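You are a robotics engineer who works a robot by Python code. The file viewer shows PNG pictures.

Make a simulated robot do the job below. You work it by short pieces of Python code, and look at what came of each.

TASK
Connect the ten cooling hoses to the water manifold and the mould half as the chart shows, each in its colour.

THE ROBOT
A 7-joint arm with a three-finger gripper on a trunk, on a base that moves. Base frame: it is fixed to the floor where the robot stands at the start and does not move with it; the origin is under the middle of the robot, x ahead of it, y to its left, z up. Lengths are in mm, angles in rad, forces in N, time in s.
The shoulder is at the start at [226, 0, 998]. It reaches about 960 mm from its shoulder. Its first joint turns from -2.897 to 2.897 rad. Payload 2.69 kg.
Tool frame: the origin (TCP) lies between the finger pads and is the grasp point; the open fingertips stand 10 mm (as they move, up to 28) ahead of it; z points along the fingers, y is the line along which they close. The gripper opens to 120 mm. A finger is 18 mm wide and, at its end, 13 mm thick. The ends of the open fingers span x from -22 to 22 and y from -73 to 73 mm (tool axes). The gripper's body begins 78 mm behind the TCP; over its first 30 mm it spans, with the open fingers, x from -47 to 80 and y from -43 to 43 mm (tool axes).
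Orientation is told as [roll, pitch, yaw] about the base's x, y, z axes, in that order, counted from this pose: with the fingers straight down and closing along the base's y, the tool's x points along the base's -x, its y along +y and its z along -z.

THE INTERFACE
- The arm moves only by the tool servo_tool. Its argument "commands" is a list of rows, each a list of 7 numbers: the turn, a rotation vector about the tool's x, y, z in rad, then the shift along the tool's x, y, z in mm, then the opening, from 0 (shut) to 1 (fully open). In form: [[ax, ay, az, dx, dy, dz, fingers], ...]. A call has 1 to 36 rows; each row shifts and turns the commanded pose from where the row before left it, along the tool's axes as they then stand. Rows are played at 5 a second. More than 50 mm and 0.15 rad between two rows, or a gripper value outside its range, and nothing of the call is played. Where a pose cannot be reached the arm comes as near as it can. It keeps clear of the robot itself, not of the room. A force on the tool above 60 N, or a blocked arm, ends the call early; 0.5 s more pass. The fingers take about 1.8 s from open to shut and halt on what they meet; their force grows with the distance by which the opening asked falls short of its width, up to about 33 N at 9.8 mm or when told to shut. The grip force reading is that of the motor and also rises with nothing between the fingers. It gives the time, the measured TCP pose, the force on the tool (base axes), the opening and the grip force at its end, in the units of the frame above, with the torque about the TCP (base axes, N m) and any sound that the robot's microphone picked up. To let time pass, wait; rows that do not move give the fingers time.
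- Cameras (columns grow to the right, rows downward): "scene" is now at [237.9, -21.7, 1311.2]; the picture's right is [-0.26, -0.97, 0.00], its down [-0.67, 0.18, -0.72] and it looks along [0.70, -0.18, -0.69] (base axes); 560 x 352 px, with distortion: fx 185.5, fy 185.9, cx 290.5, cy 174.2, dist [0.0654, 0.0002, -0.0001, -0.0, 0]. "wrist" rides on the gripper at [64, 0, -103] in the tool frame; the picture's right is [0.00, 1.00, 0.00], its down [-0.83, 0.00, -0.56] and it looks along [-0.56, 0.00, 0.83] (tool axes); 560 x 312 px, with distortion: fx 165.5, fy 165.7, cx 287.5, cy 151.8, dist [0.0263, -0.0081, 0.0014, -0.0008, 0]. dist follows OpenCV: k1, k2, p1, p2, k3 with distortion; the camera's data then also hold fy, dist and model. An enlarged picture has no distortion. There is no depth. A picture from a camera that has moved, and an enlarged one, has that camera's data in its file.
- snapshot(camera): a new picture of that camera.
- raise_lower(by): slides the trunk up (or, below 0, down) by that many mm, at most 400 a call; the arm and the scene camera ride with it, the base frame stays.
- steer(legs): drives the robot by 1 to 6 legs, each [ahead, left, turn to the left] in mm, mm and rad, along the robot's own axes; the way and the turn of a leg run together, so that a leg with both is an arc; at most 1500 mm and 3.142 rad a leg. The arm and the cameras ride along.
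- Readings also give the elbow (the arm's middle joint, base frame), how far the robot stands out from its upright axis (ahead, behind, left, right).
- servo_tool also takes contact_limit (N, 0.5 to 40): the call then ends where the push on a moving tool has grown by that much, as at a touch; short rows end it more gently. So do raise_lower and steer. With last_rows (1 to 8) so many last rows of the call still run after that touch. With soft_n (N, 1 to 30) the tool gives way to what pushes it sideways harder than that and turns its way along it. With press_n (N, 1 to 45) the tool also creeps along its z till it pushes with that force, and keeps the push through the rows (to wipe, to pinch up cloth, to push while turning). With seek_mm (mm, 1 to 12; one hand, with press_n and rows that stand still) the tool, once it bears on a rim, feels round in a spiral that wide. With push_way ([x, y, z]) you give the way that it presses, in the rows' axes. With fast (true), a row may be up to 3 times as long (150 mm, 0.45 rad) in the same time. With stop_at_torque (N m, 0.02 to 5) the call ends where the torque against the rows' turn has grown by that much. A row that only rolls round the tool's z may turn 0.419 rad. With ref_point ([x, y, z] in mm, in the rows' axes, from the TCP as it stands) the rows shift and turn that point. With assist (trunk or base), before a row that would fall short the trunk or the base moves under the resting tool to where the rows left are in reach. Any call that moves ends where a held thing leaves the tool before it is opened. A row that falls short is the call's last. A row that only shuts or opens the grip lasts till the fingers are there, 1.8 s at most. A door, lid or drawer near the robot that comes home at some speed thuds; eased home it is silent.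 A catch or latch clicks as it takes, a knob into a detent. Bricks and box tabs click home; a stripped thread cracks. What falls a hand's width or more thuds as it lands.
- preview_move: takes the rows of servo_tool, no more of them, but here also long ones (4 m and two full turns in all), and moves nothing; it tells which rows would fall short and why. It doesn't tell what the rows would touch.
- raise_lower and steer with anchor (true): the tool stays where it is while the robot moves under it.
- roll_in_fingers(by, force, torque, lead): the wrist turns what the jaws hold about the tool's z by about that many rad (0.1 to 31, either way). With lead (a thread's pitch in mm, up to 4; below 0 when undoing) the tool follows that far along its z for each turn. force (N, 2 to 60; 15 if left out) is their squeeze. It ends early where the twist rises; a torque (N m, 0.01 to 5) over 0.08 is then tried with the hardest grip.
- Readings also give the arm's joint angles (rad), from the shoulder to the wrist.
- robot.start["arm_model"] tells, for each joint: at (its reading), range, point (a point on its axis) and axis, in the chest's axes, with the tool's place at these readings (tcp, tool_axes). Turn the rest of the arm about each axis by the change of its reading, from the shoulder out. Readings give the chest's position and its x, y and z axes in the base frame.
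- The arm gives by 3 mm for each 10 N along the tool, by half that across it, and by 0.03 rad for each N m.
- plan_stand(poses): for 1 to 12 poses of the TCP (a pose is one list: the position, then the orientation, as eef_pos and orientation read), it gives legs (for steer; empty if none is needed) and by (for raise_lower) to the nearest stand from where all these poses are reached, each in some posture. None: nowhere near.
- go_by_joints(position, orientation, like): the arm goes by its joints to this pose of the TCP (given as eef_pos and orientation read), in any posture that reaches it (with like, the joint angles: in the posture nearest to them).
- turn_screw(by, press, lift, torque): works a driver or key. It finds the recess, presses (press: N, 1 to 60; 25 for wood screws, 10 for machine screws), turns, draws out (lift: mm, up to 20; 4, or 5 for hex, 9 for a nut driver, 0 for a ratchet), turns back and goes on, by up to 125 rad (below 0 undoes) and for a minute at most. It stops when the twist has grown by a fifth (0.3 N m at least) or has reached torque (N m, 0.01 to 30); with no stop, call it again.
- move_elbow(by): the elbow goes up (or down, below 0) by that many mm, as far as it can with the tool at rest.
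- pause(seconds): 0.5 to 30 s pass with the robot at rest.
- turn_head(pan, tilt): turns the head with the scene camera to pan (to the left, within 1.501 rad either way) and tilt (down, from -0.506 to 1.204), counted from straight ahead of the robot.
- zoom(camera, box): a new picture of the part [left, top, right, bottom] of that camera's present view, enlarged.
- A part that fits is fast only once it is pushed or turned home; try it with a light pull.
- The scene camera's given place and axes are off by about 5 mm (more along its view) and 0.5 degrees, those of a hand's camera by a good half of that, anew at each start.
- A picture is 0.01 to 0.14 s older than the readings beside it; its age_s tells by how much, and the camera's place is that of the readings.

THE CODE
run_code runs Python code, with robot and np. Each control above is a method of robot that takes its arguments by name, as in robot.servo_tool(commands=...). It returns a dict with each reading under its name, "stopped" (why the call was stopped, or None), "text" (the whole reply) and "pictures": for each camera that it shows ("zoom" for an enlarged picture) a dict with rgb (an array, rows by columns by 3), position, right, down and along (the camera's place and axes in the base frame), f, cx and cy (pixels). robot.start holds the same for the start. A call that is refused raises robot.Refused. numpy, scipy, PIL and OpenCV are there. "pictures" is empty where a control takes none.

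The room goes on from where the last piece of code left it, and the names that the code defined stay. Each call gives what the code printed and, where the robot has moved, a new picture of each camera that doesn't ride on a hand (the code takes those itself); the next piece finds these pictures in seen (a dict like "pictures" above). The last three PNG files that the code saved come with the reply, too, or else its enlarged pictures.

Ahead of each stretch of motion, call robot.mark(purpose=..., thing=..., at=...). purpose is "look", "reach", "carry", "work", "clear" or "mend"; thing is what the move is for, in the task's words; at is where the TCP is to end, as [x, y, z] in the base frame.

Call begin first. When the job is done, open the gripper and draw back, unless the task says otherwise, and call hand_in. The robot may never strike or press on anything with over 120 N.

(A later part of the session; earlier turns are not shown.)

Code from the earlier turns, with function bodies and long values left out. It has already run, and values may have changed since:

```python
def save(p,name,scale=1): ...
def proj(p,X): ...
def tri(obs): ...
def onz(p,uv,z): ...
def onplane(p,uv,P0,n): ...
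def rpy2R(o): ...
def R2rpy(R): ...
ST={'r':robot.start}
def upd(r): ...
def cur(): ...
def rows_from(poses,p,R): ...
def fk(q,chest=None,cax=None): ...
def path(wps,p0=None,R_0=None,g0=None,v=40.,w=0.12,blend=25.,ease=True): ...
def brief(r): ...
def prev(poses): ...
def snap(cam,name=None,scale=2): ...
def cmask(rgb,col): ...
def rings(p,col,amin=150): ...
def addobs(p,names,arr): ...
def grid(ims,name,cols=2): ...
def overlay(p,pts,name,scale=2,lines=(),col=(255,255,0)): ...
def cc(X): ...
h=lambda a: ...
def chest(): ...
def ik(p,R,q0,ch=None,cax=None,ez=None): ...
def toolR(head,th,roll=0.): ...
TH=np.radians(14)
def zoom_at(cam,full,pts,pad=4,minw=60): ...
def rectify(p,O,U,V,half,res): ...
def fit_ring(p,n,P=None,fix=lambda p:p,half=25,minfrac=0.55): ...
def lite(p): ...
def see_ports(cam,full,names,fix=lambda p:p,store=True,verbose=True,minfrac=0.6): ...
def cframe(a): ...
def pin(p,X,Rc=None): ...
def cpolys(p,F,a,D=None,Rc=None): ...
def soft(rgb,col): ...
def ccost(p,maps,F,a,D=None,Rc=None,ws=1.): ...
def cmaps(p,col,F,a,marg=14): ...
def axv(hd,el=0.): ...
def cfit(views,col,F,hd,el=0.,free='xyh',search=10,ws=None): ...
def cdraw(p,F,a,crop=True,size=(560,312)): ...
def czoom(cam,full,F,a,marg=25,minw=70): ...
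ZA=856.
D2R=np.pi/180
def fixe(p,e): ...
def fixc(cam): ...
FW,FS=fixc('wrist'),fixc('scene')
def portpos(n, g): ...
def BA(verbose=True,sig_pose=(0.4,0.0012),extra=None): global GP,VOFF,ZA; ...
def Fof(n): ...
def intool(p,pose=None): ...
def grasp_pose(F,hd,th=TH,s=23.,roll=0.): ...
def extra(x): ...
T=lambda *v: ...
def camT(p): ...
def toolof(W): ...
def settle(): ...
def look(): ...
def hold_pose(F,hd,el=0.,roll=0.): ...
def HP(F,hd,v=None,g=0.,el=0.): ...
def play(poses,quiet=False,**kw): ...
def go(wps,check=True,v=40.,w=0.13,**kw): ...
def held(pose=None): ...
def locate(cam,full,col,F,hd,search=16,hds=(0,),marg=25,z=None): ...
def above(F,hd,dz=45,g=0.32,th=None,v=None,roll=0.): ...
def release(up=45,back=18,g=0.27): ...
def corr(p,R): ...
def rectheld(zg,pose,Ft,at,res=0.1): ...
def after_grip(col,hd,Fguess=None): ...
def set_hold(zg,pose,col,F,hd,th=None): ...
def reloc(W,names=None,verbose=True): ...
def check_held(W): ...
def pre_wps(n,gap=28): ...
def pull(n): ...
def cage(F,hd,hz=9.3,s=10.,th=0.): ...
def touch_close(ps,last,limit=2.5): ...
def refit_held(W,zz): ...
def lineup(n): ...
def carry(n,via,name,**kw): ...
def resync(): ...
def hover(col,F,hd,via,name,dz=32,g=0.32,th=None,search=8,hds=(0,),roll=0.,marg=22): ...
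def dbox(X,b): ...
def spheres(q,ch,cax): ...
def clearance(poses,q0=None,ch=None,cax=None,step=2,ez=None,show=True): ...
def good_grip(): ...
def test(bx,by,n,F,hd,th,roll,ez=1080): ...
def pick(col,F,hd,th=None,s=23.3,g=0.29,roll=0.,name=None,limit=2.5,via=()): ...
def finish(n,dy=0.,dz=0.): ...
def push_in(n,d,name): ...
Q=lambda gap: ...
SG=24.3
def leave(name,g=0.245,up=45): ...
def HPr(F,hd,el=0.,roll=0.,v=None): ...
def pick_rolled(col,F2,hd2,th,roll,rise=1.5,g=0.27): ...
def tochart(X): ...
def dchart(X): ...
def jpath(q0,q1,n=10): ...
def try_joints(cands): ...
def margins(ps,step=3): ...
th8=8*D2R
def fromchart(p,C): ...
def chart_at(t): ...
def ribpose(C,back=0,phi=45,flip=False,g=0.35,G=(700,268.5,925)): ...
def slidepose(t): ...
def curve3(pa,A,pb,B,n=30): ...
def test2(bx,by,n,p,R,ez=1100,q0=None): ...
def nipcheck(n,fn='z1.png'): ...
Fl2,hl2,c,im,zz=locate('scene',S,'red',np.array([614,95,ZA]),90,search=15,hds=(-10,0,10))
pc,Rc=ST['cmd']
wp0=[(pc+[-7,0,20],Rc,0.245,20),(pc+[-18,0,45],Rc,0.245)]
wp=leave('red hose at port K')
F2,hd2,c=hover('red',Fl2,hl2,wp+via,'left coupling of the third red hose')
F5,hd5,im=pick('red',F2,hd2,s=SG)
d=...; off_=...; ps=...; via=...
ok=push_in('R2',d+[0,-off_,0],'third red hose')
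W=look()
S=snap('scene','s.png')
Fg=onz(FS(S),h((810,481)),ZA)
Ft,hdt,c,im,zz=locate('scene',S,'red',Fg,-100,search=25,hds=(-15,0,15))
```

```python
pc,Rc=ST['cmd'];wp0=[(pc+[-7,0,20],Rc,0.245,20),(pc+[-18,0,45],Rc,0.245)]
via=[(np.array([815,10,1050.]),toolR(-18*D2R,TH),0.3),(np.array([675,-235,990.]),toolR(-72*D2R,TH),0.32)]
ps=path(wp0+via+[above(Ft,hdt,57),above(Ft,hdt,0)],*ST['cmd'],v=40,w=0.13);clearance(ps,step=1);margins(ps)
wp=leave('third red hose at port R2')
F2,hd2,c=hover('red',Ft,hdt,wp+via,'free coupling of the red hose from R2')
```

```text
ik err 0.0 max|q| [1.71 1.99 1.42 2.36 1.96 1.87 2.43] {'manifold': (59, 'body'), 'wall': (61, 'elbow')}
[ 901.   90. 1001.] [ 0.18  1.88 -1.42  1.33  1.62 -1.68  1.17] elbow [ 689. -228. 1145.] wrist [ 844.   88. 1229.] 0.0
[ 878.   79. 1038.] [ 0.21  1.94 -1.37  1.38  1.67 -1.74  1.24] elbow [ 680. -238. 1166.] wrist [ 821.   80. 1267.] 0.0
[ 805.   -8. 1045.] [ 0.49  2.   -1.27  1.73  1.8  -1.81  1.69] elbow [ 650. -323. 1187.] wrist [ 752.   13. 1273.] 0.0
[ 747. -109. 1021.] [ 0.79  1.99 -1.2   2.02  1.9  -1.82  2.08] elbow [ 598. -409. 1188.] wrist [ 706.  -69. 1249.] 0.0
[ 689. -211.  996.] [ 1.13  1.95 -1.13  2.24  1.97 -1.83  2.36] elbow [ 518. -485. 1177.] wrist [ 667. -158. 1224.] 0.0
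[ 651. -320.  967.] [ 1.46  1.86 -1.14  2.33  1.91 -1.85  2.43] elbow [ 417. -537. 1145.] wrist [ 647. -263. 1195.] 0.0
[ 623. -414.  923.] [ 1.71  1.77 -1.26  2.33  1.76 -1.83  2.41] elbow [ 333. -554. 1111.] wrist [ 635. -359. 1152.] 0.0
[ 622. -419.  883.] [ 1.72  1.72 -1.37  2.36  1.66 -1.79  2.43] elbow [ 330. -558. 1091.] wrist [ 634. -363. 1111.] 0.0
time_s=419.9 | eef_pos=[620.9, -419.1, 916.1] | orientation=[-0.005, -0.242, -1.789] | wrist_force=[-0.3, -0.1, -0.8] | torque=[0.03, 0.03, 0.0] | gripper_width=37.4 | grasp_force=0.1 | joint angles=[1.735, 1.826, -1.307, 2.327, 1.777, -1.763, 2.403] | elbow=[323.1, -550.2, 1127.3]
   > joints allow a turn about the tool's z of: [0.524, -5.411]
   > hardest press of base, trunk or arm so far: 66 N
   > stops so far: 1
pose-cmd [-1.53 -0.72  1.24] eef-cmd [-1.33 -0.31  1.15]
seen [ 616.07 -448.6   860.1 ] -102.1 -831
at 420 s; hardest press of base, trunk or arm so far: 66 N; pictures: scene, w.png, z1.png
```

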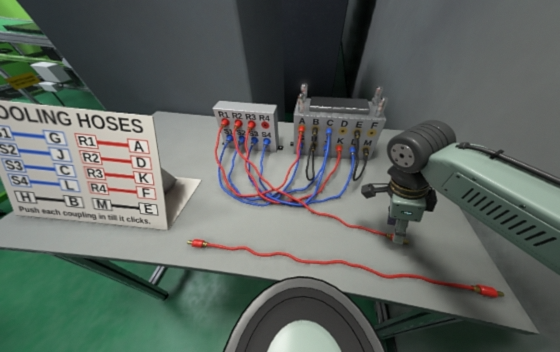

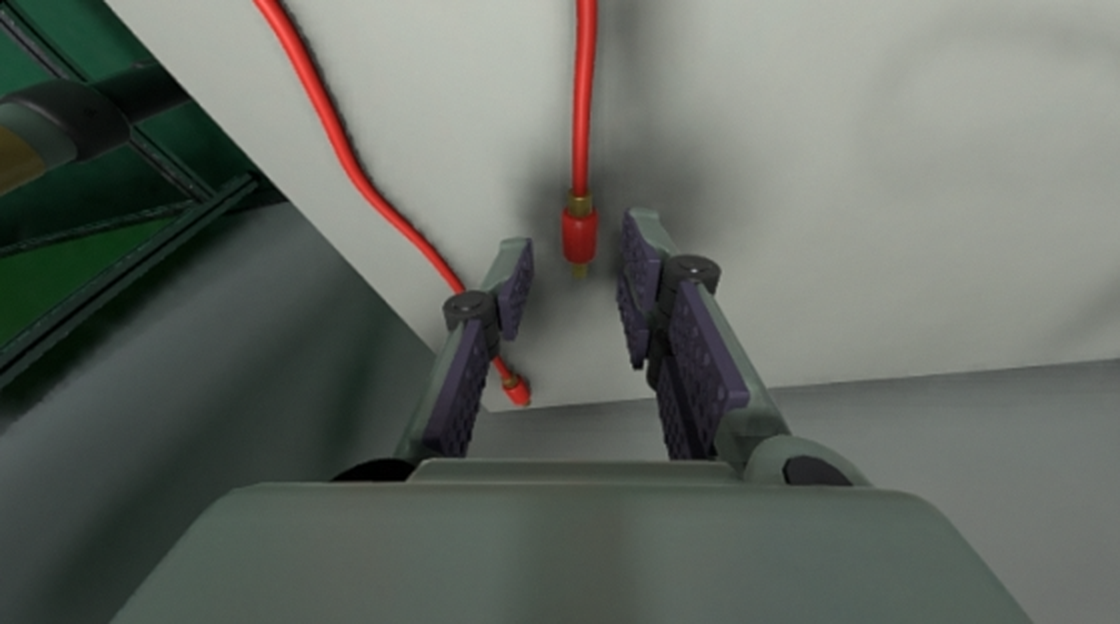

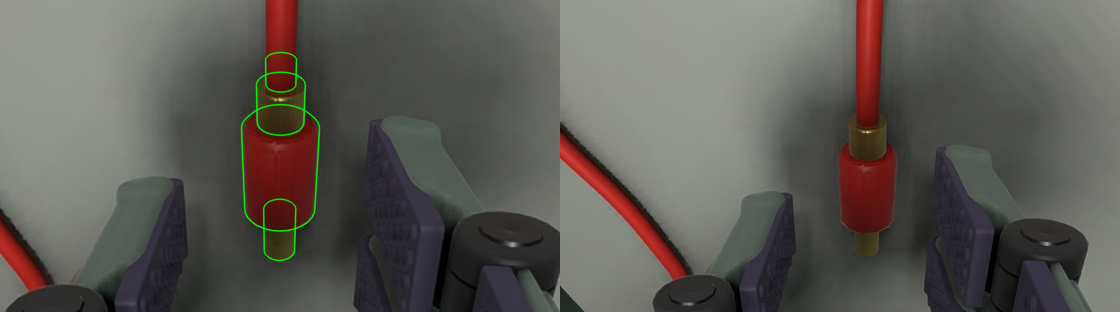

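```python
F5,hd5,im=pick('red',F2,hd2,s=SG);print(good_grip())
if good_grip():
    via=[HP(F5+[0,0,30],hd5,20),HP([632,-385,930],-78),HP([675,-305,960],-38),HP([745,-283,988],-6),HP([830,-287,983],0)]
    ps=path(via+pre_wps('D'),*ST['cmd'],v=40,w=0.13);clearance(ps,step=1);margins(ps)
else: grid([im],'z1.png')
```

```text
time_s=423.4 | eef_pos=[623.7, -417.5, 882.7] | orientation=[0.002, -0.243, -1.781] | wrist_force=[0.8, -0.5, 0.5] | torque=[-0.01, 0.0, 0.0] | gripper_width=18.9 | grasp_force=32.8 | joint angles=[1.724, 1.794, -1.396, 2.356, 1.691, -1.717, 2.419] | elbow=[328.1, -550.7, 1116.1]
   > mean force: [-0.12, 0.22, 0.14]
   > joints allow a turn about the tool's z of: [0.524, -5.411]
   > a touch in row 9; it went on from row 14
   > hardest press of base, trunk or arm so far: 66 N
   > stops so far: 1
held F [ 616.2  -447.37  860.38] hd -102.6 cost -780 | tool F [-23.2    0.2   29.19] a [-970.13   -9.24  242.42] s 23.9 zg 23.4 | free fit [-24.66   0.18  31.9 ] TCP z 883.1 cmd z 882.9
True
ik err 0.0 max|q| [1.72 1.84 1.38 2.42 1.89 1.8  2.42] {'mould': (67, 'body'), 'wall': (67, 'elbow'), 'plate': (69, 'body')}
[ 622. -419.  889.] [ 1.72  1.8  -1.38  2.35  1.7  -1.72  2.42] elbow [ 327. -553. 1118.] wrist [ 635. -363. 1118.] 0.0
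[ 624. -387.  933.] [ 1.69  1.83 -1.23  2.38  1.81 -1.77  2.28] elbow [ 337. -549. 1135.] wrist [ 624. -330. 1161.] 0.0
[ 632. -338.  961.] [ 1.6   1.83 -1.1   2.42  1.87 -1.78  2.04] elbow [ 367. -547. 1137.] wrist [ 610. -285. 1189.] 0.0
[ 647. -299.  978.] [ 1.5   1.8  -1.03  2.42  1.89 -1.78  1.76] elbow [ 400. -546. 1130.] wrist [ 606. -259. 1206.] 0.0
[ 684. -284.  997.] [ 1.41  1.75 -1.    2.32  1.86 -1.79  1.36] elbow [ 432. -543. 1114.] wrist [ 631. -263. 1225.] 0.0
[ 752. -283. 1009.] [ 1.29  1.72 -1.05  2.12  1.78 -1.78  0.94] elbow [ 474. -533. 1102.] wrist [ 695. -280. 1237.] 0.0
[ 861. -290.  999.] [ 1.09  1.73 -1.19  1.78  1.65 -1.73  0.72] elbow [ 538. -500. 1101.] wrist [ 804. -290. 1228.] 0.0
[ 879. -290.  999.] [ 1.05  1.74 -1.2   1.72  1.64 -1.72  0.69] elbow [ 550. -492. 1102.] wrist [ 822. -290. 1227.] 0.0
at 423 s; hardest press of base, trunk or arm so far: 66 N; pictures: scene, 1539_zoom.png
```

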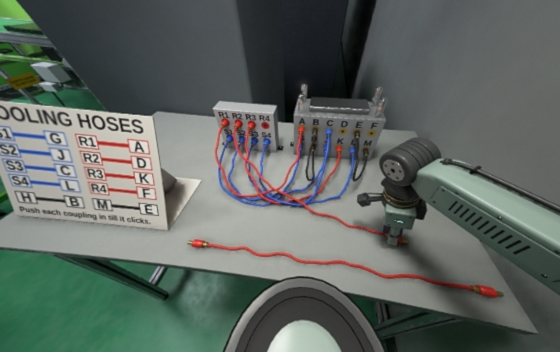

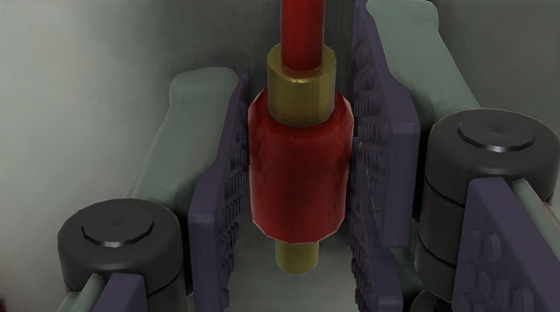

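```python
d=carry('D',via,'red hose from R2');off_=nipcheck('D','z2.png')
```

```text
time_s=428.0 | eef_pos=[879.3, -287.0, 1000.5] | orientation=[-0.006, -0.248, 0.011] | wrist_force=[0.2, 0.0, -0.5] | torque=[0.06, -0.01, 0.02] | gripper_width=18.9 | grasp_force=32.7 | joint angles=[1.079, 1.815, -1.265, 1.723, 1.703, -1.637, 0.684] | elbow=[539.5, -488.4, 1127.8]
   > joints allow a turn about the tool's z of: [2.269, -3.665]
   > hardest press of base, trunk or arm so far: 66 N
   > stops so far: 1
reloc ['H', 'K', 'L', 'M', 'A', 'B', 'D', 'F'] shift [-0.32 -0.3   1.05] rot [0.37 0.53 0.09] cost 11.2
D tip to port [12.08 -0.8   0.15] axis [999.99   1.9    3.85] pose-cmd [-0.17  0.84 -0.33]
in-hand change: along 0.0 side 0.2 yaw -0.2 deg, tip side 0.1 -658
nipple edges -4.8 4.2 offset -0.3
at 428 s; hardest press of base, trunk or arm so far: 66 N; pictures: scene, w.png, z1.png, z2.png
```

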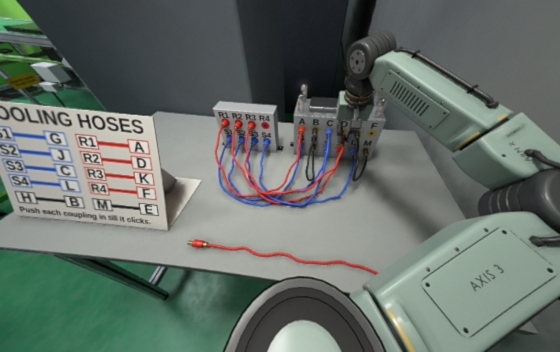

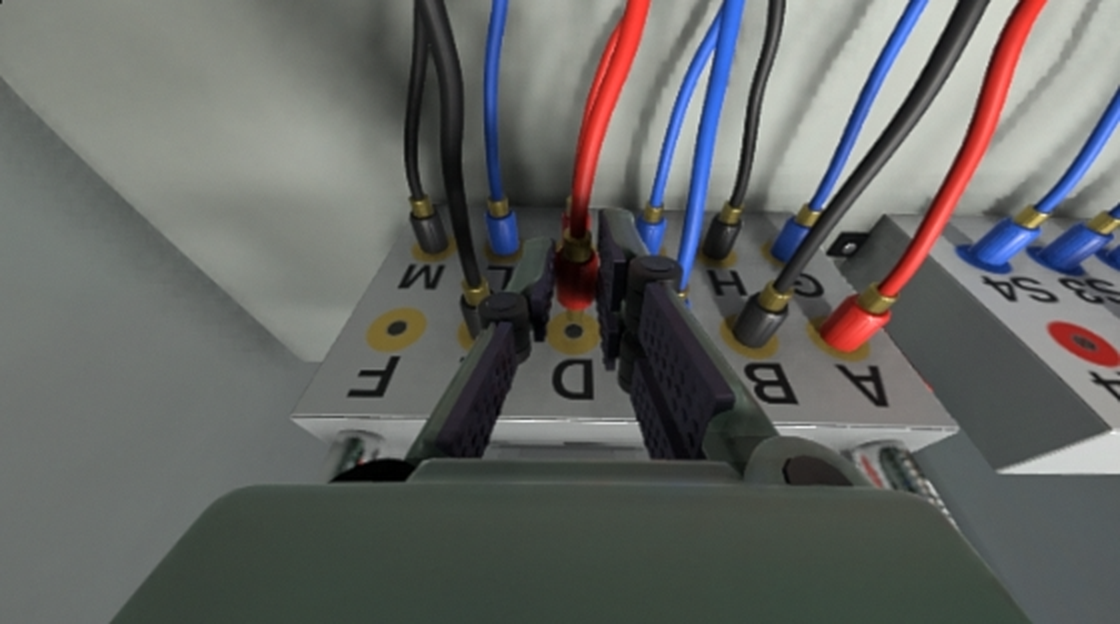

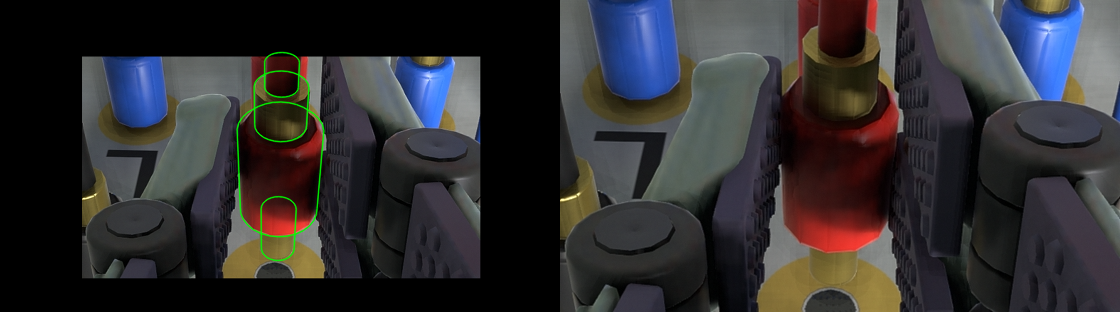

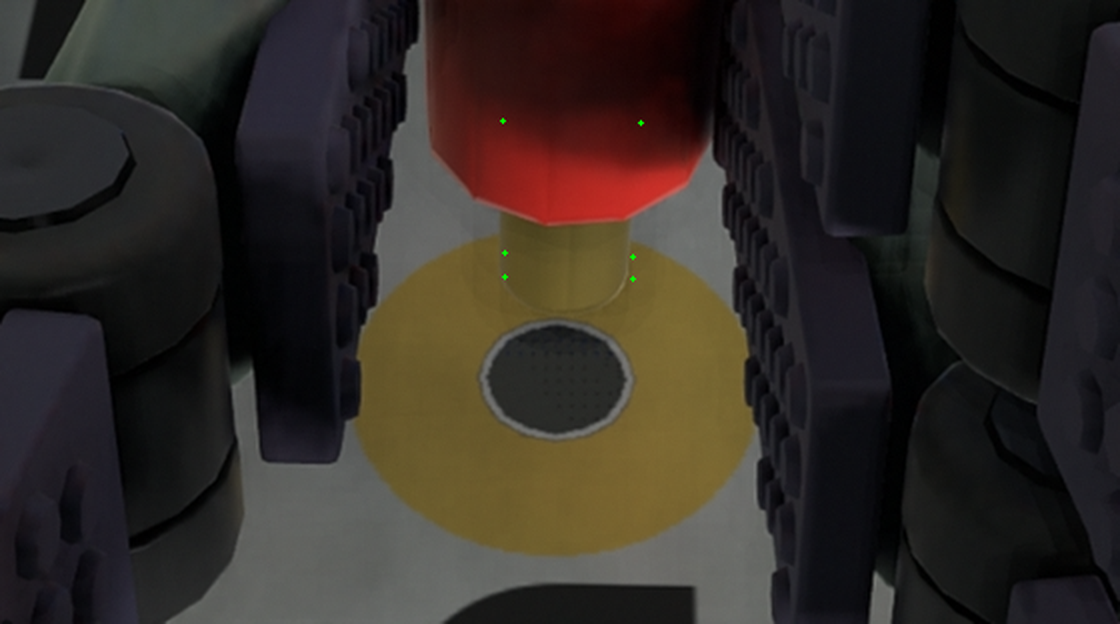

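```python
ok=push_in('D',d+[0,-off_,0],'red hose from R2');print(ok)
W=look();save(W,'w.png',2)
S=snap('scene','s.png')
Fl1,hl1,c,im,zz=locate('scene',S,'red',np.array([530,95,ZA]),90,search=15,hds=(-10,0,10));print(Fl1,hl1,c);grid([im,zz['rgb']],'z1.png')
```

```text
time_s=431.4 | eef_pos=[909.7, -288.7, 998.8] | orientation=[-0.008, -0.233, 0.012] | wrist_force=[-15.9, -2.8, -1.0] | torque=[-0.07, 0.37, -0.04] | gripper_width=18.9 | grasp_force=33.6 | joint angles=[0.995, 1.812, -1.293, 1.593, 1.681, -1.653, 0.632] | elbow=[562.9, -473.8, 1125.5]
   > joints allow a turn about the tool's z of: [2.443, -3.491]
   > heard: snap
   > hardest press of base, trunk or arm so far: 66 N
   > stops so far: 1
pull force [10.1, -1.59, -1.17] gap [-0.12 -0.48  1.08] []
True
[530.28  94.06 860.06] 89.68367353417874 -813.6126191738257
at 432 s; hardest press of base, trunk or arm so far: 66 N; pictures: scene, w.png, s.png, z1.png
```

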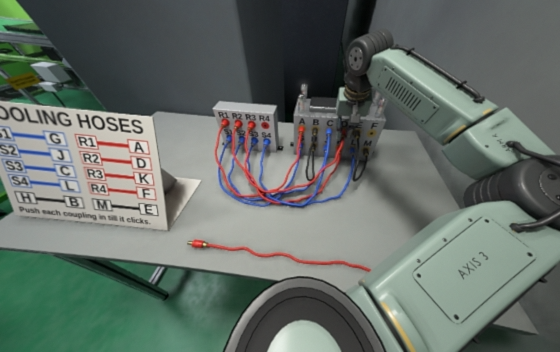

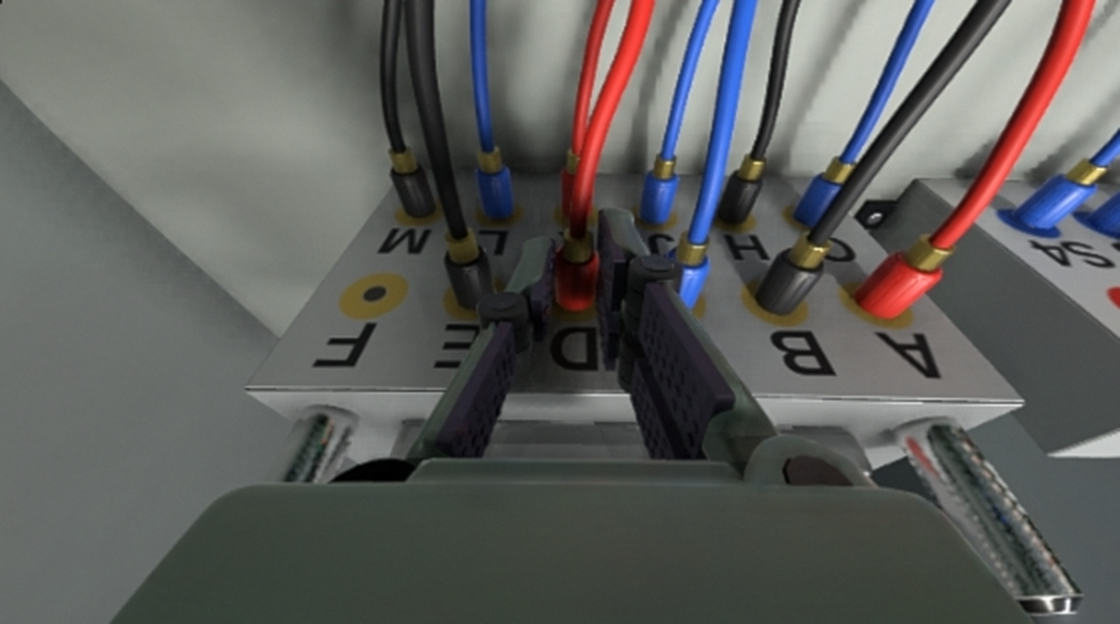

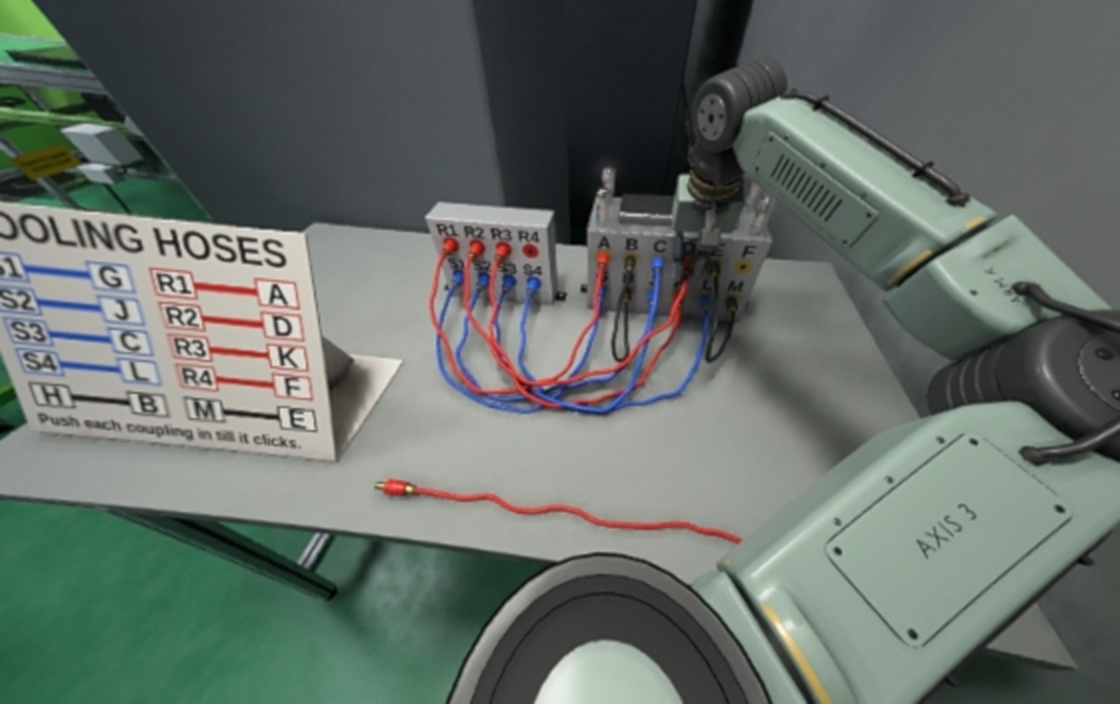

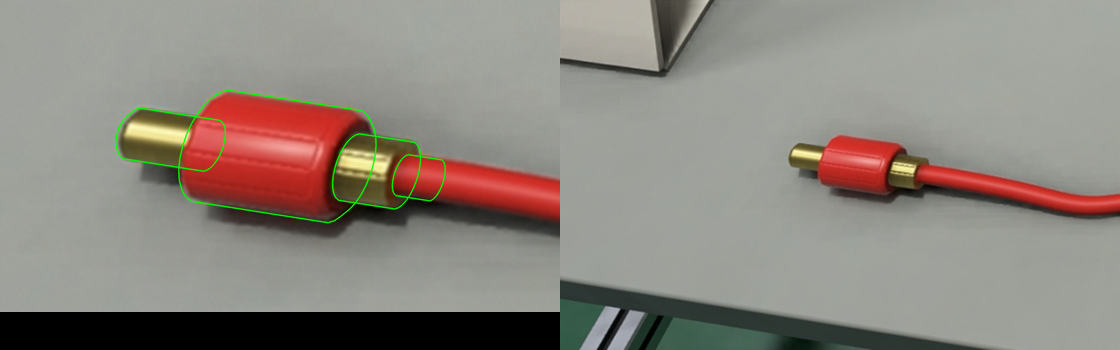

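```python
pc,Rc=ST['cmd'];wp0=[(pc+[-7,0,20],Rc,0.245,20),(pc+[-18,0,45],Rc,0.245)]
via=[(np.array([780,-170,1045.]),toolR(25*D2R,TH),0.3),(np.array([620,10,975.]),toolR(72*D2R,10*D2R),0.32)]
ps=path(wp0+via+[above(Fl1,hl1,57,th=th8),above(Fl1,hl1,0,th=th8)],*ST['cmd'],v=40,w=0.13);clearance(ps,step=1);margins(ps,2);prev(ps)
```

```text
ik err 0.0 max|q| [1.07 1.87 1.36 2.45 1.99 1.7  0.64] {'mould': (59, 'body'), 'pinFR': (57, 'body'), 'plate': (53, 'body')}
[ 903. -290. 1001.] [ 1.03  1.82 -1.29  1.63  1.7  -1.64  0.64] elbow [ 555. -480. 1128.] wrist [ 846. -291. 1230.] 0.0
[ 894. -290. 1023.] [ 1.04  1.85 -1.25  1.63  1.73 -1.67  0.64] elbow [ 551. -480. 1139.] wrist [ 837. -290. 1252.] 0.0
[ 852. -252. 1044.] [ 1.07  1.87 -1.17  1.76  1.8  -1.7   0.64] elbow [ 541. -484. 1147.] wrist [ 796. -260. 1272.] 0.0
[ 799. -191. 1045.] [ 1.06  1.86 -1.09  1.94  1.88 -1.69  0.63] elbow [ 543. -483. 1146.] wrist [ 745. -211. 1273.] 0.0
[ 747. -132. 1030.] [ 1.    1.84 -1.06  2.08  1.94 -1.67  0.6 ] elbow [ 559. -473. 1141.] wrist [ 702. -162. 1260.] 0.0
[ 695.  -75. 1008.] [ 0.89  1.82 -1.06  2.2   1.97 -1.64  0.55] elbow [ 588. -449. 1136.] wrist [ 663. -110. 1238.] 0.0
[644. -17. 985.] [ 0.73  1.82 -1.09  2.28  1.99 -1.59  0.51] elbow [ 625. -408. 1136.] wrist [ 625.  -56. 1217.] 0.0
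[585.  32. 961.] [ 0.55  1.84 -1.14  2.35  1.99 -1.54  0.5 ] elbow [ 657. -353. 1138.] wrist [ 578.   -5. 1193.] 0.0
[534.  65. 923.] [ 0.38  1.84 -1.23  2.41  1.92 -1.47  0.53] elbow [ 680. -298. 1135.] wrist [ 533.   32. 1156.] 0.0
[530.  68. 881.] [ 0.36  1.8  -1.35  2.45  1.81 -1.41  0.55] elbow [ 687. -290. 1118.] wrist [ 530.   35. 1114.] 0.0
[530.  68. 881.] [ 0.36  1.8  -1.35  2.45  1.81 -1.41  0.55] elbow [ 687. -290. 1118.] wrist [ 530.   35. 1114.] 0.0
every row is in reach
at 432 s; hardest press of base, trunk or arm so far: 66 N; pictures: scene
```

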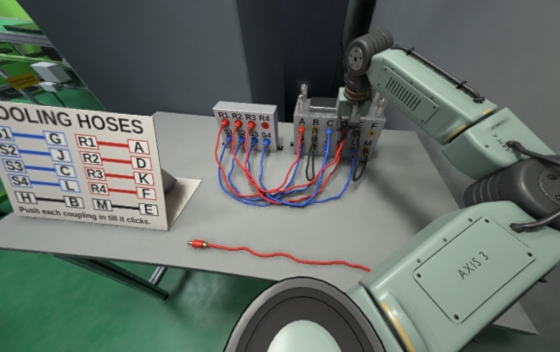

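```python
wp=leave('red hose at port D')
F2,hd2,c=hover('red',Fl1,hl1,wp+via,'left coupling of the last red hose',th=th8)
```

```text
time_s=437.2 | eef_pos=[529.2, 70.5, 911.9] | orientation=[-0.003, -0.134, 1.561] | wrist_force=[0.6, -0.3, 0.5] | torque=[-0.03, 0.01, 0.06] | gripper_width=38.5 | grasp_force=0.1 | joint angles=[0.354, 1.84, -1.274, 2.412, 1.897, -1.449, 0.538] | elbow=[681.8, -289.1, 1133.9]
   > joints allow a turn about the tool's z of: [2.618, -3.665]
   > hardest press of base, trunk or arm so far: 66 N
   > stops so far: 1
pose-cmd [-0.34  0.42 -2.13] eef-cmd [-0.94  2.42 -1.35]
seen [530.59  93.85 859.67] 89.8 -840
at 437 s; hardest press of base, trunk or arm so far: 66 N; pictures: scene, w.png, z1.png
```

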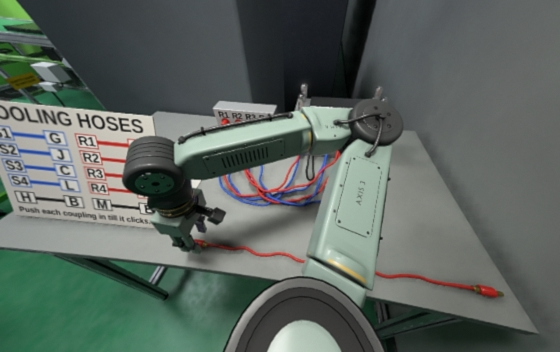

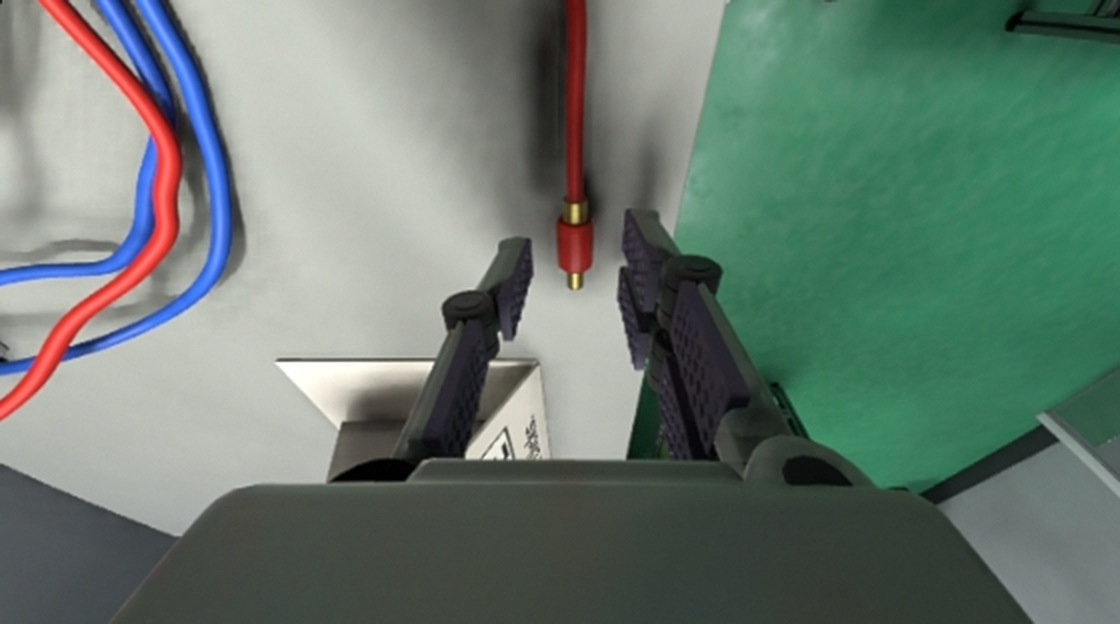

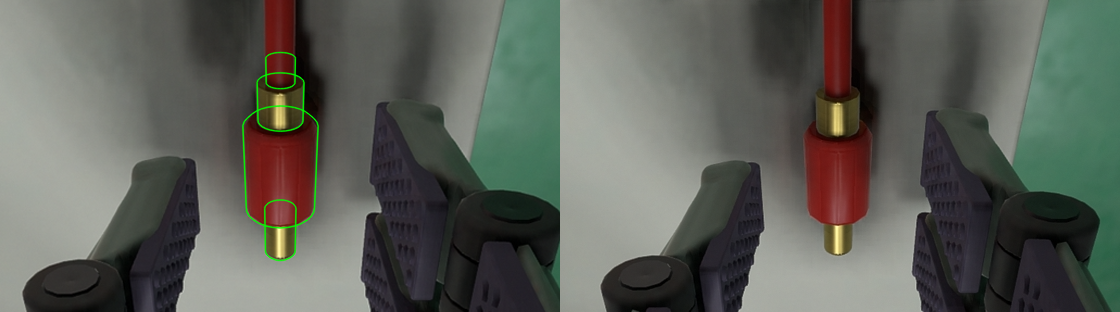

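```python
F5,hd5,im=pick('red',F2,hd2,th=th8,s=SG);print(good_grip())
if good_grip():
    via=[HP(F5+[0,0,30],hd5,20),HP([585,80,960],72),HP([715,30,1020],32),HP([830,-8,1005],5)]
    ps=path(via+pre_wps('R4'),*ST['cmd'],v=40,w=0.13);clearance(ps,step=1)
    d=carry('R4',via,'last red hose');off_=nipcheck('R4','z2.png')
else: grid([im],'z1.png')
```

```text
time_s=440.8 | eef_pos=[529.7, 68.6, 879.9] | orientation=[-0.001, -0.142, 1.574] | wrist_force=[0.6, 0.1, 0.4] | torque=[-0.01, 0.01, -0.02] | gripper_width=18.7 | grasp_force=32.5 | joint angles=[0.361, 1.812, -1.353, 2.447, 1.817, -1.401, 0.543] | elbow=[684.4, -290.5, 1121.7]
   > mean force: [0.04, 0.12, 0.05]
   > joints allow a turn about the tool's z of: [2.443, -3.491]
   > a touch in row 8; it went on from row 13
   > hardest press of base, trunk or arm so far: 66 N
   > stops so far: 1
held F [528.35  94.36 859.27] hd 89.2 cost -715 | tool F [-23.53   0.09  24.56] a [-989.93  -17.27  140.53] s 23.8 zg 21.2 | free fit [-24.65   0.06  26.44] TCP z 880.3 cmd z 880.1
False
at 441 s; hardest press of base, trunk or arm so far: 66 N; pictures: scene, z1.png
```

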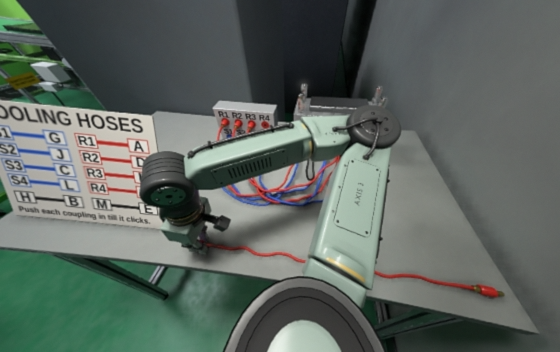

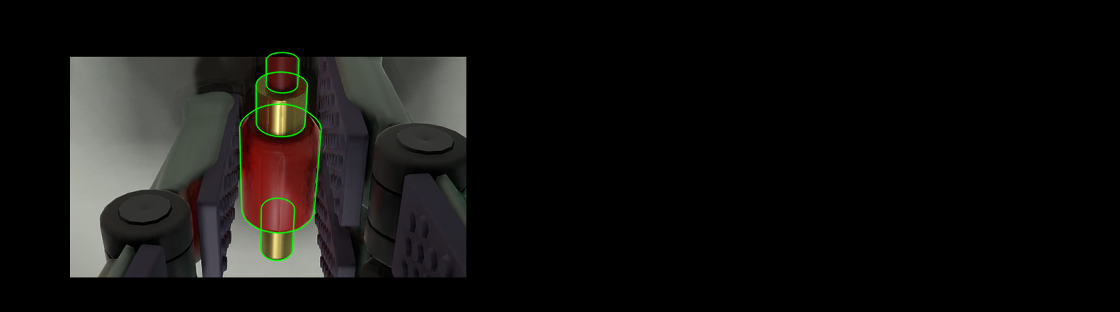

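```python
via=[HP(F5+[0,0,30],hd5,20),HP([585,80,960],72),HP([715,30,1020],32),HP([830,-8,1005],5)]
ps=path(via+pre_wps('R4'),*ST['cmd'],v=40,w=0.13);clearance(ps,step=1)
d=carry('R4',via,'last red hose');off_=nipcheck('R4','z2.png')
```

```text
ik err 0.0 max|q| [0.61 2.07 1.5  2.44 2.06 1.62 1.12] {'manifold': (58, 'body')}
time_s=444.6 | eef_pos=[881.3, -9.2, 997.5] | orientation=[-0.002, -0.142, 0.025] | wrist_force=[0.1, -0.2, -0.7] | torque=[-0.01, -0.02, 0.0] | gripper_width=18.7 | grasp_force=32.1 | joint angles=[0.438, 1.915, -1.401, 1.499, 1.78, -1.689, 1.077] | elbow=[664.7, -314.9, 1152.5]
   > joints allow a turn about the tool's z of: [1.92, -4.014]
   > hardest press of base, trunk or arm so far: 66 N
   > stops so far: 1
reloc ['S1', 'S2', 'R1', 'R2', 'R4', 'G', 'H', 'A', 'B'] shift [-0.96 -0.39  0.08] rot [0.62 1.04 0.21] cost 2.5
R4 tip to port [12.73 -0.98 -0.05] axis [999.94  10.98   0.52] pose-cmd [-0.73  0.51  0.03]
in-hand change: along 0.1 side 0.2 yaw 1.0 deg, tip side 0.8 -637
nipple edges -4.6 4.6 offset -0.0
at 445 s; hardest press of base, trunk or arm so far: 66 N; pictures: scene, w.png, z1.png, z2.png
```

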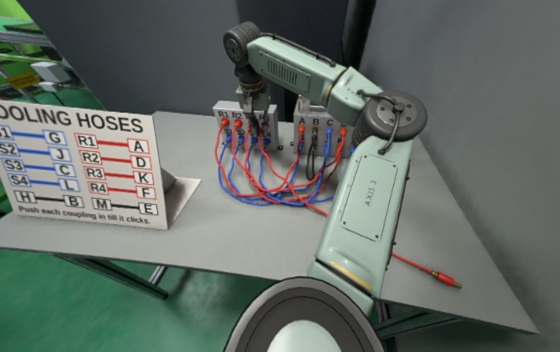

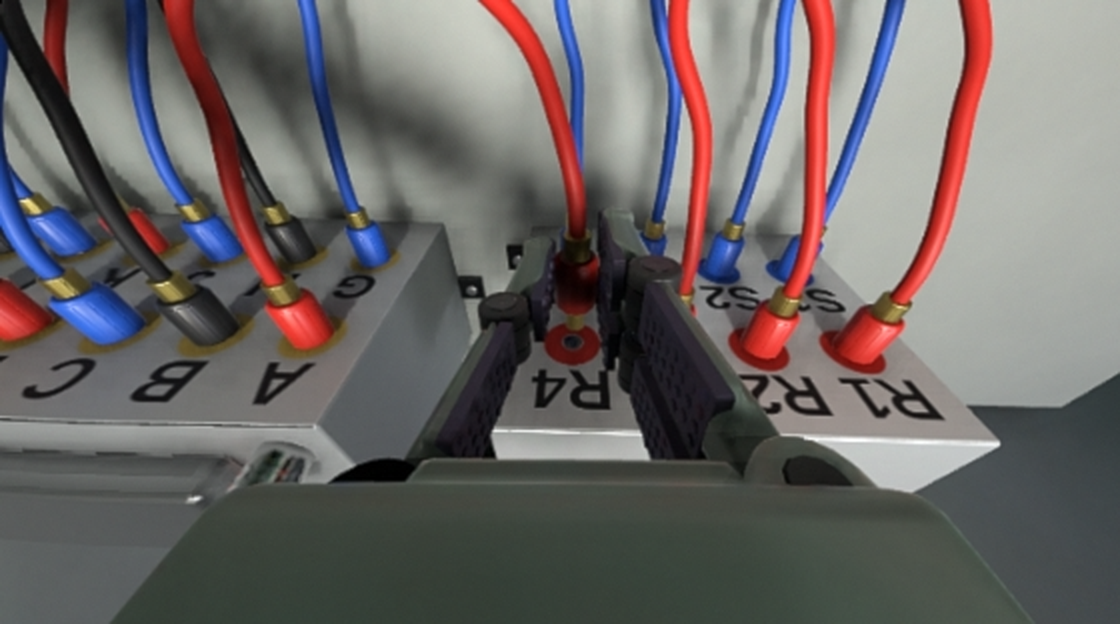

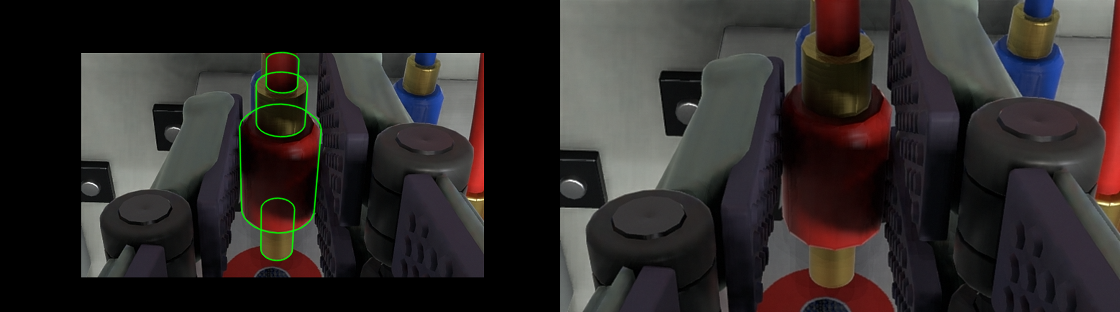

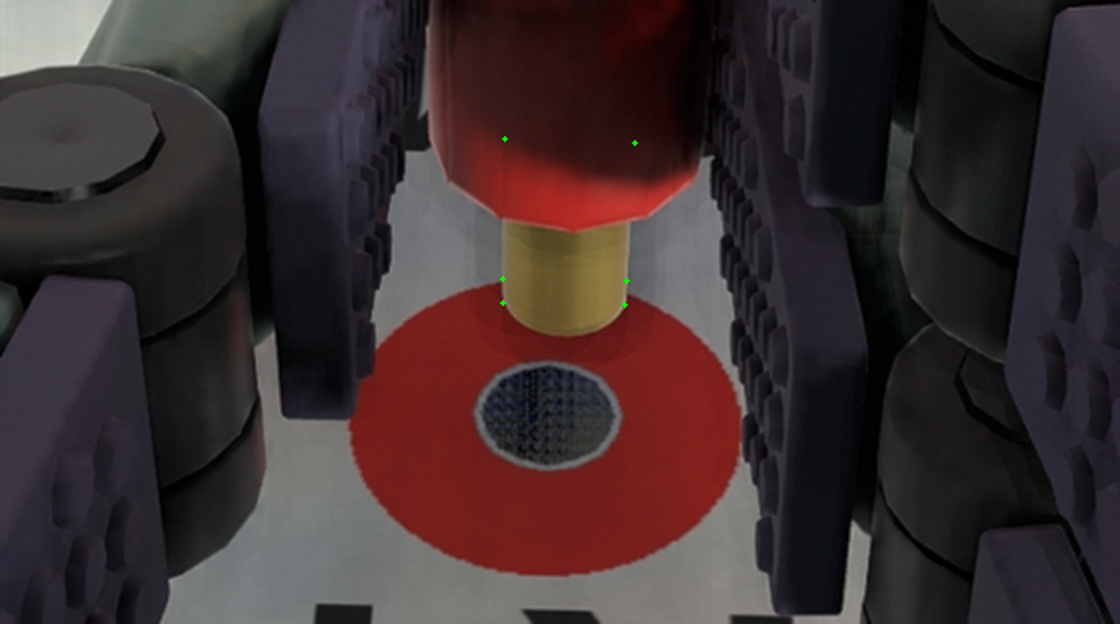

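```python
ok=push_in('R4',d+[0,-off_,0],'last red hose');print(ok)
W=look();save(W,'w.png',2)
S=snap('scene','s.png');Fg=onz(FS(S),h((895,555)),ZA);print(Fg)
Ft,hdt,c,im,zz=locate('scene',S,'red',Fg,-112,search=28,hds=(-15,0,15));print(Ft,hdt,c);grid([im,zz['rgb']],'z1.png')
```

```text
time_s=447.9 | eef_pos=[911.8, -11.0, 997.6] | orientation=[-0.004, -0.122, 0.03] | wrist_force=[-16.5, -2.6, -2.7] | torque=[-0.07, 0.41, 0.01] | gripper_width=19.4 | grasp_force=32.6 | joint angles=[0.374, 1.894, -1.424, 1.349, 1.754, -1.714, 0.983] | elbow=[676.5, -292.7, 1146.3]
   > joints allow a turn about the tool's z of: [2.094, -3.84]
   > heard: snap
   > hardest press of base, trunk or arm so far: 66 N
   > stops so far: 1
pull force [10.01, -0.1, -1.16] gap [-0.62 -0.37  1.4 ] []
True
[ 543.28 -520.42  860.06]
[ 538.4  -509.52  860.06] -114.05606790608506 -1053.9721445138082
at 449 s; hardest press of base, trunk or arm so far: 66 N; pictures: scene, w.png, s.png, z1.png
```

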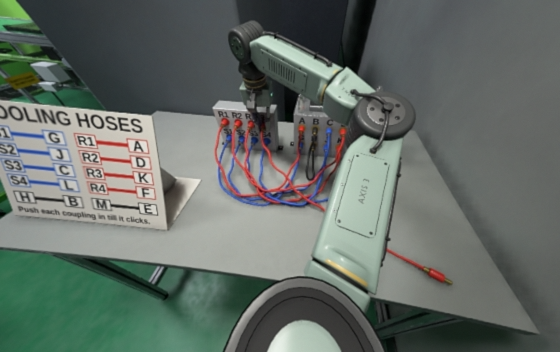

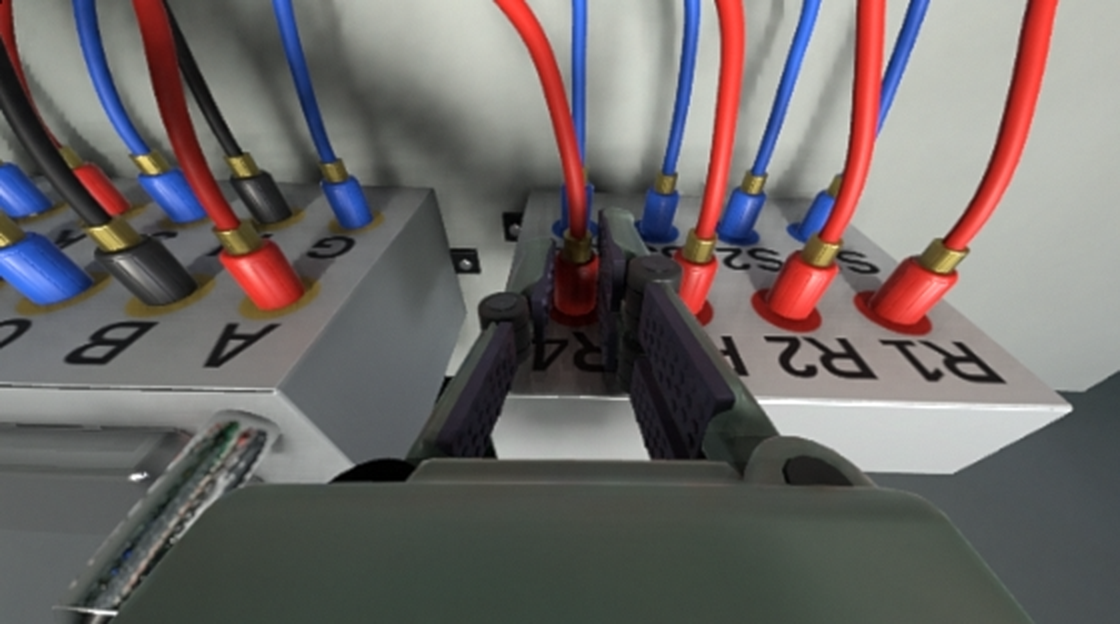

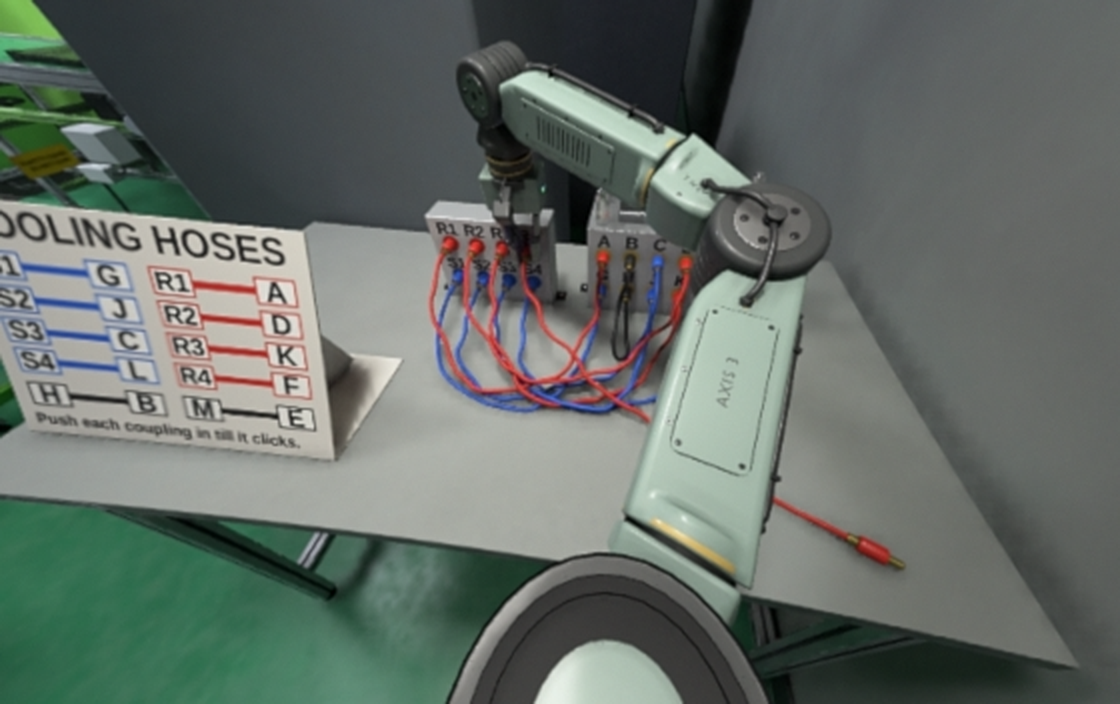

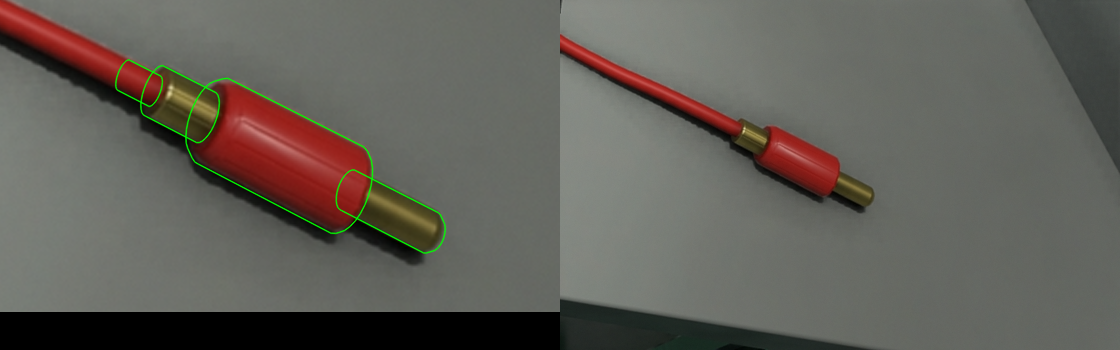

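```python
pc,Rc=ST['cmd'];wp0=[(pc+[-7,0,20],Rc,0.245,20),(pc+[-18,0,45],Rc,0.245)]
via=[(np.array([800,-100,1048.]),toolR(-22*D2R,10*D2R),0.3),(np.array([640,-340,985.]),toolR(-82*D2R,12*D2R),0.32)]
ps=path(wp0+via+[above(Ft,hdt,57),above(Ft,hdt,0)],*ST['cmd'],v=40,w=0.13);clearance(ps,step=1);margins(ps,2);prev(ps)
```

```text
ik err 0.0 max|q| [2.02 2.03 1.42 2.38 2.   1.79 2.36] {'manifold': (54, 'body')}
[ 906.  -11. 1000.] [ 0.4   1.91 -1.42  1.4   1.76 -1.7   1.02] elbow [ 671. -301. 1153.] wrist [ 873.  -11. 1233.] 0.0
[ 896.  -12. 1023.] [ 0.41  1.94 -1.39  1.4   1.79 -1.73  1.03] elbow [ 666. -301. 1164.] wrist [ 863.  -12. 1256.] 0.0
[ 850.  -50. 1045.] [ 0.56  2.   -1.32  1.59  1.86 -1.75  1.26] elbow [ 639. -346. 1184.] wrist [ 814.  -43. 1277.] 0.0
[ 795. -109. 1044.] [ 0.79  2.03 -1.23  1.84  1.93 -1.75  1.57] elbow [ 595. -404. 1196.] wrist [ 758.  -92. 1276.] 0.0
[ 753. -170. 1030.] [ 1.    2.02 -1.18  2.01  1.97 -1.74  1.8 ] elbow [ 546. -452. 1197.] wrist [ 721. -142. 1261.] 0.0
[ 712. -232. 1013.] [ 1.22  2.01 -1.13  2.15  2.   -1.75  2.  ] elbow [ 488. -491. 1193.] wrist [ 687. -194. 1244.] 0.0
[ 671. -293.  997.] [ 1.44  1.97 -1.11  2.26  2.   -1.76  2.14] elbow [ 421. -520. 1183.] wrist [ 656. -248. 1228.] 0.0
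[ 630. -357.  980.] [ 1.66  1.93 -1.11  2.33  1.98 -1.77  2.25] elbow [ 349. -535. 1168.] wrist [ 626. -307. 1210.] 0.0
[ 587. -424.  959.] [ 1.87  1.88 -1.16  2.35  1.9  -1.79  2.3 ] elbow [ 278. -536. 1149.] wrist [ 598. -371. 1188.] 0.0
[ 553. -479.  926.] [ 2.01  1.83 -1.26  2.34  1.79 -1.77  2.33] elbow [ 229. -529. 1129.] wrist [ 575. -427. 1154.] 0.0
[ 550. -483.  883.] [ 2.02  1.78 -1.38  2.38  1.68 -1.72  2.36] elbow [ 226. -533. 1109.] wrist [ 573. -431. 1111.] 0.0
[ 550. -483.  883.] [ 2.02  1.78 -1.38  2.38  1.68 -1.72  2.36] elbow [ 226. -533. 1109.] wrist [ 573. -431. 1111.] 0.0
every row is in reach
at 449 s; hardest press of base, trunk or arm so far: 66 N; pictures: scene
```

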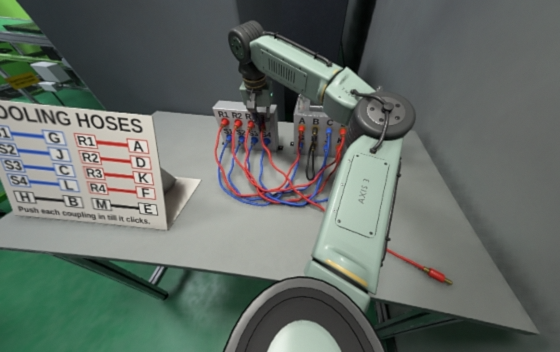

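```python
wp=leave('last red hose at port R4')
F2,hd2,c=hover('red',Ft,hdt,wp+via,'free coupling of the red hose from R4')
S=snap('scene','s.png');zk=zoom_at('scene',FS(S),[[937,-130,1030],[937,-430,1030],[660,-130,850],[660,-430,850]],minw=40);save(zk,'z2.png',2)
```

```text
time_s=454.2 | eef_pos=[551.4, -483.2, 915.8] | orientation=[-0.001, -0.242, -1.984] | wrist_force=[-0.7, -0.4, 0.4] | torque=[0.0, -0.03, 0.02] | gripper_width=37.4 | grasp_force=0.1 | joint angles=[2.016, 1.808, -1.3, 2.342, 1.756, -1.761, 2.33] | elbow=[226.8, -529.9, 1123.7]
   > joints allow a turn about the tool's z of: [0.698, -5.236]
   > hardest press of base, trunk or arm so far: 66 N
   > stops so far: 1
pose-cmd [ 2.28 -1.66 -2.14] eef-cmd [1.3  0.1  0.85]
seen [ 538.6  -509.99  858.56] -114.0 -838
at 454 s; hardest press of base, trunk or arm so far: 66 N; pictures: scene, z1.png, s.png, z2.png
```

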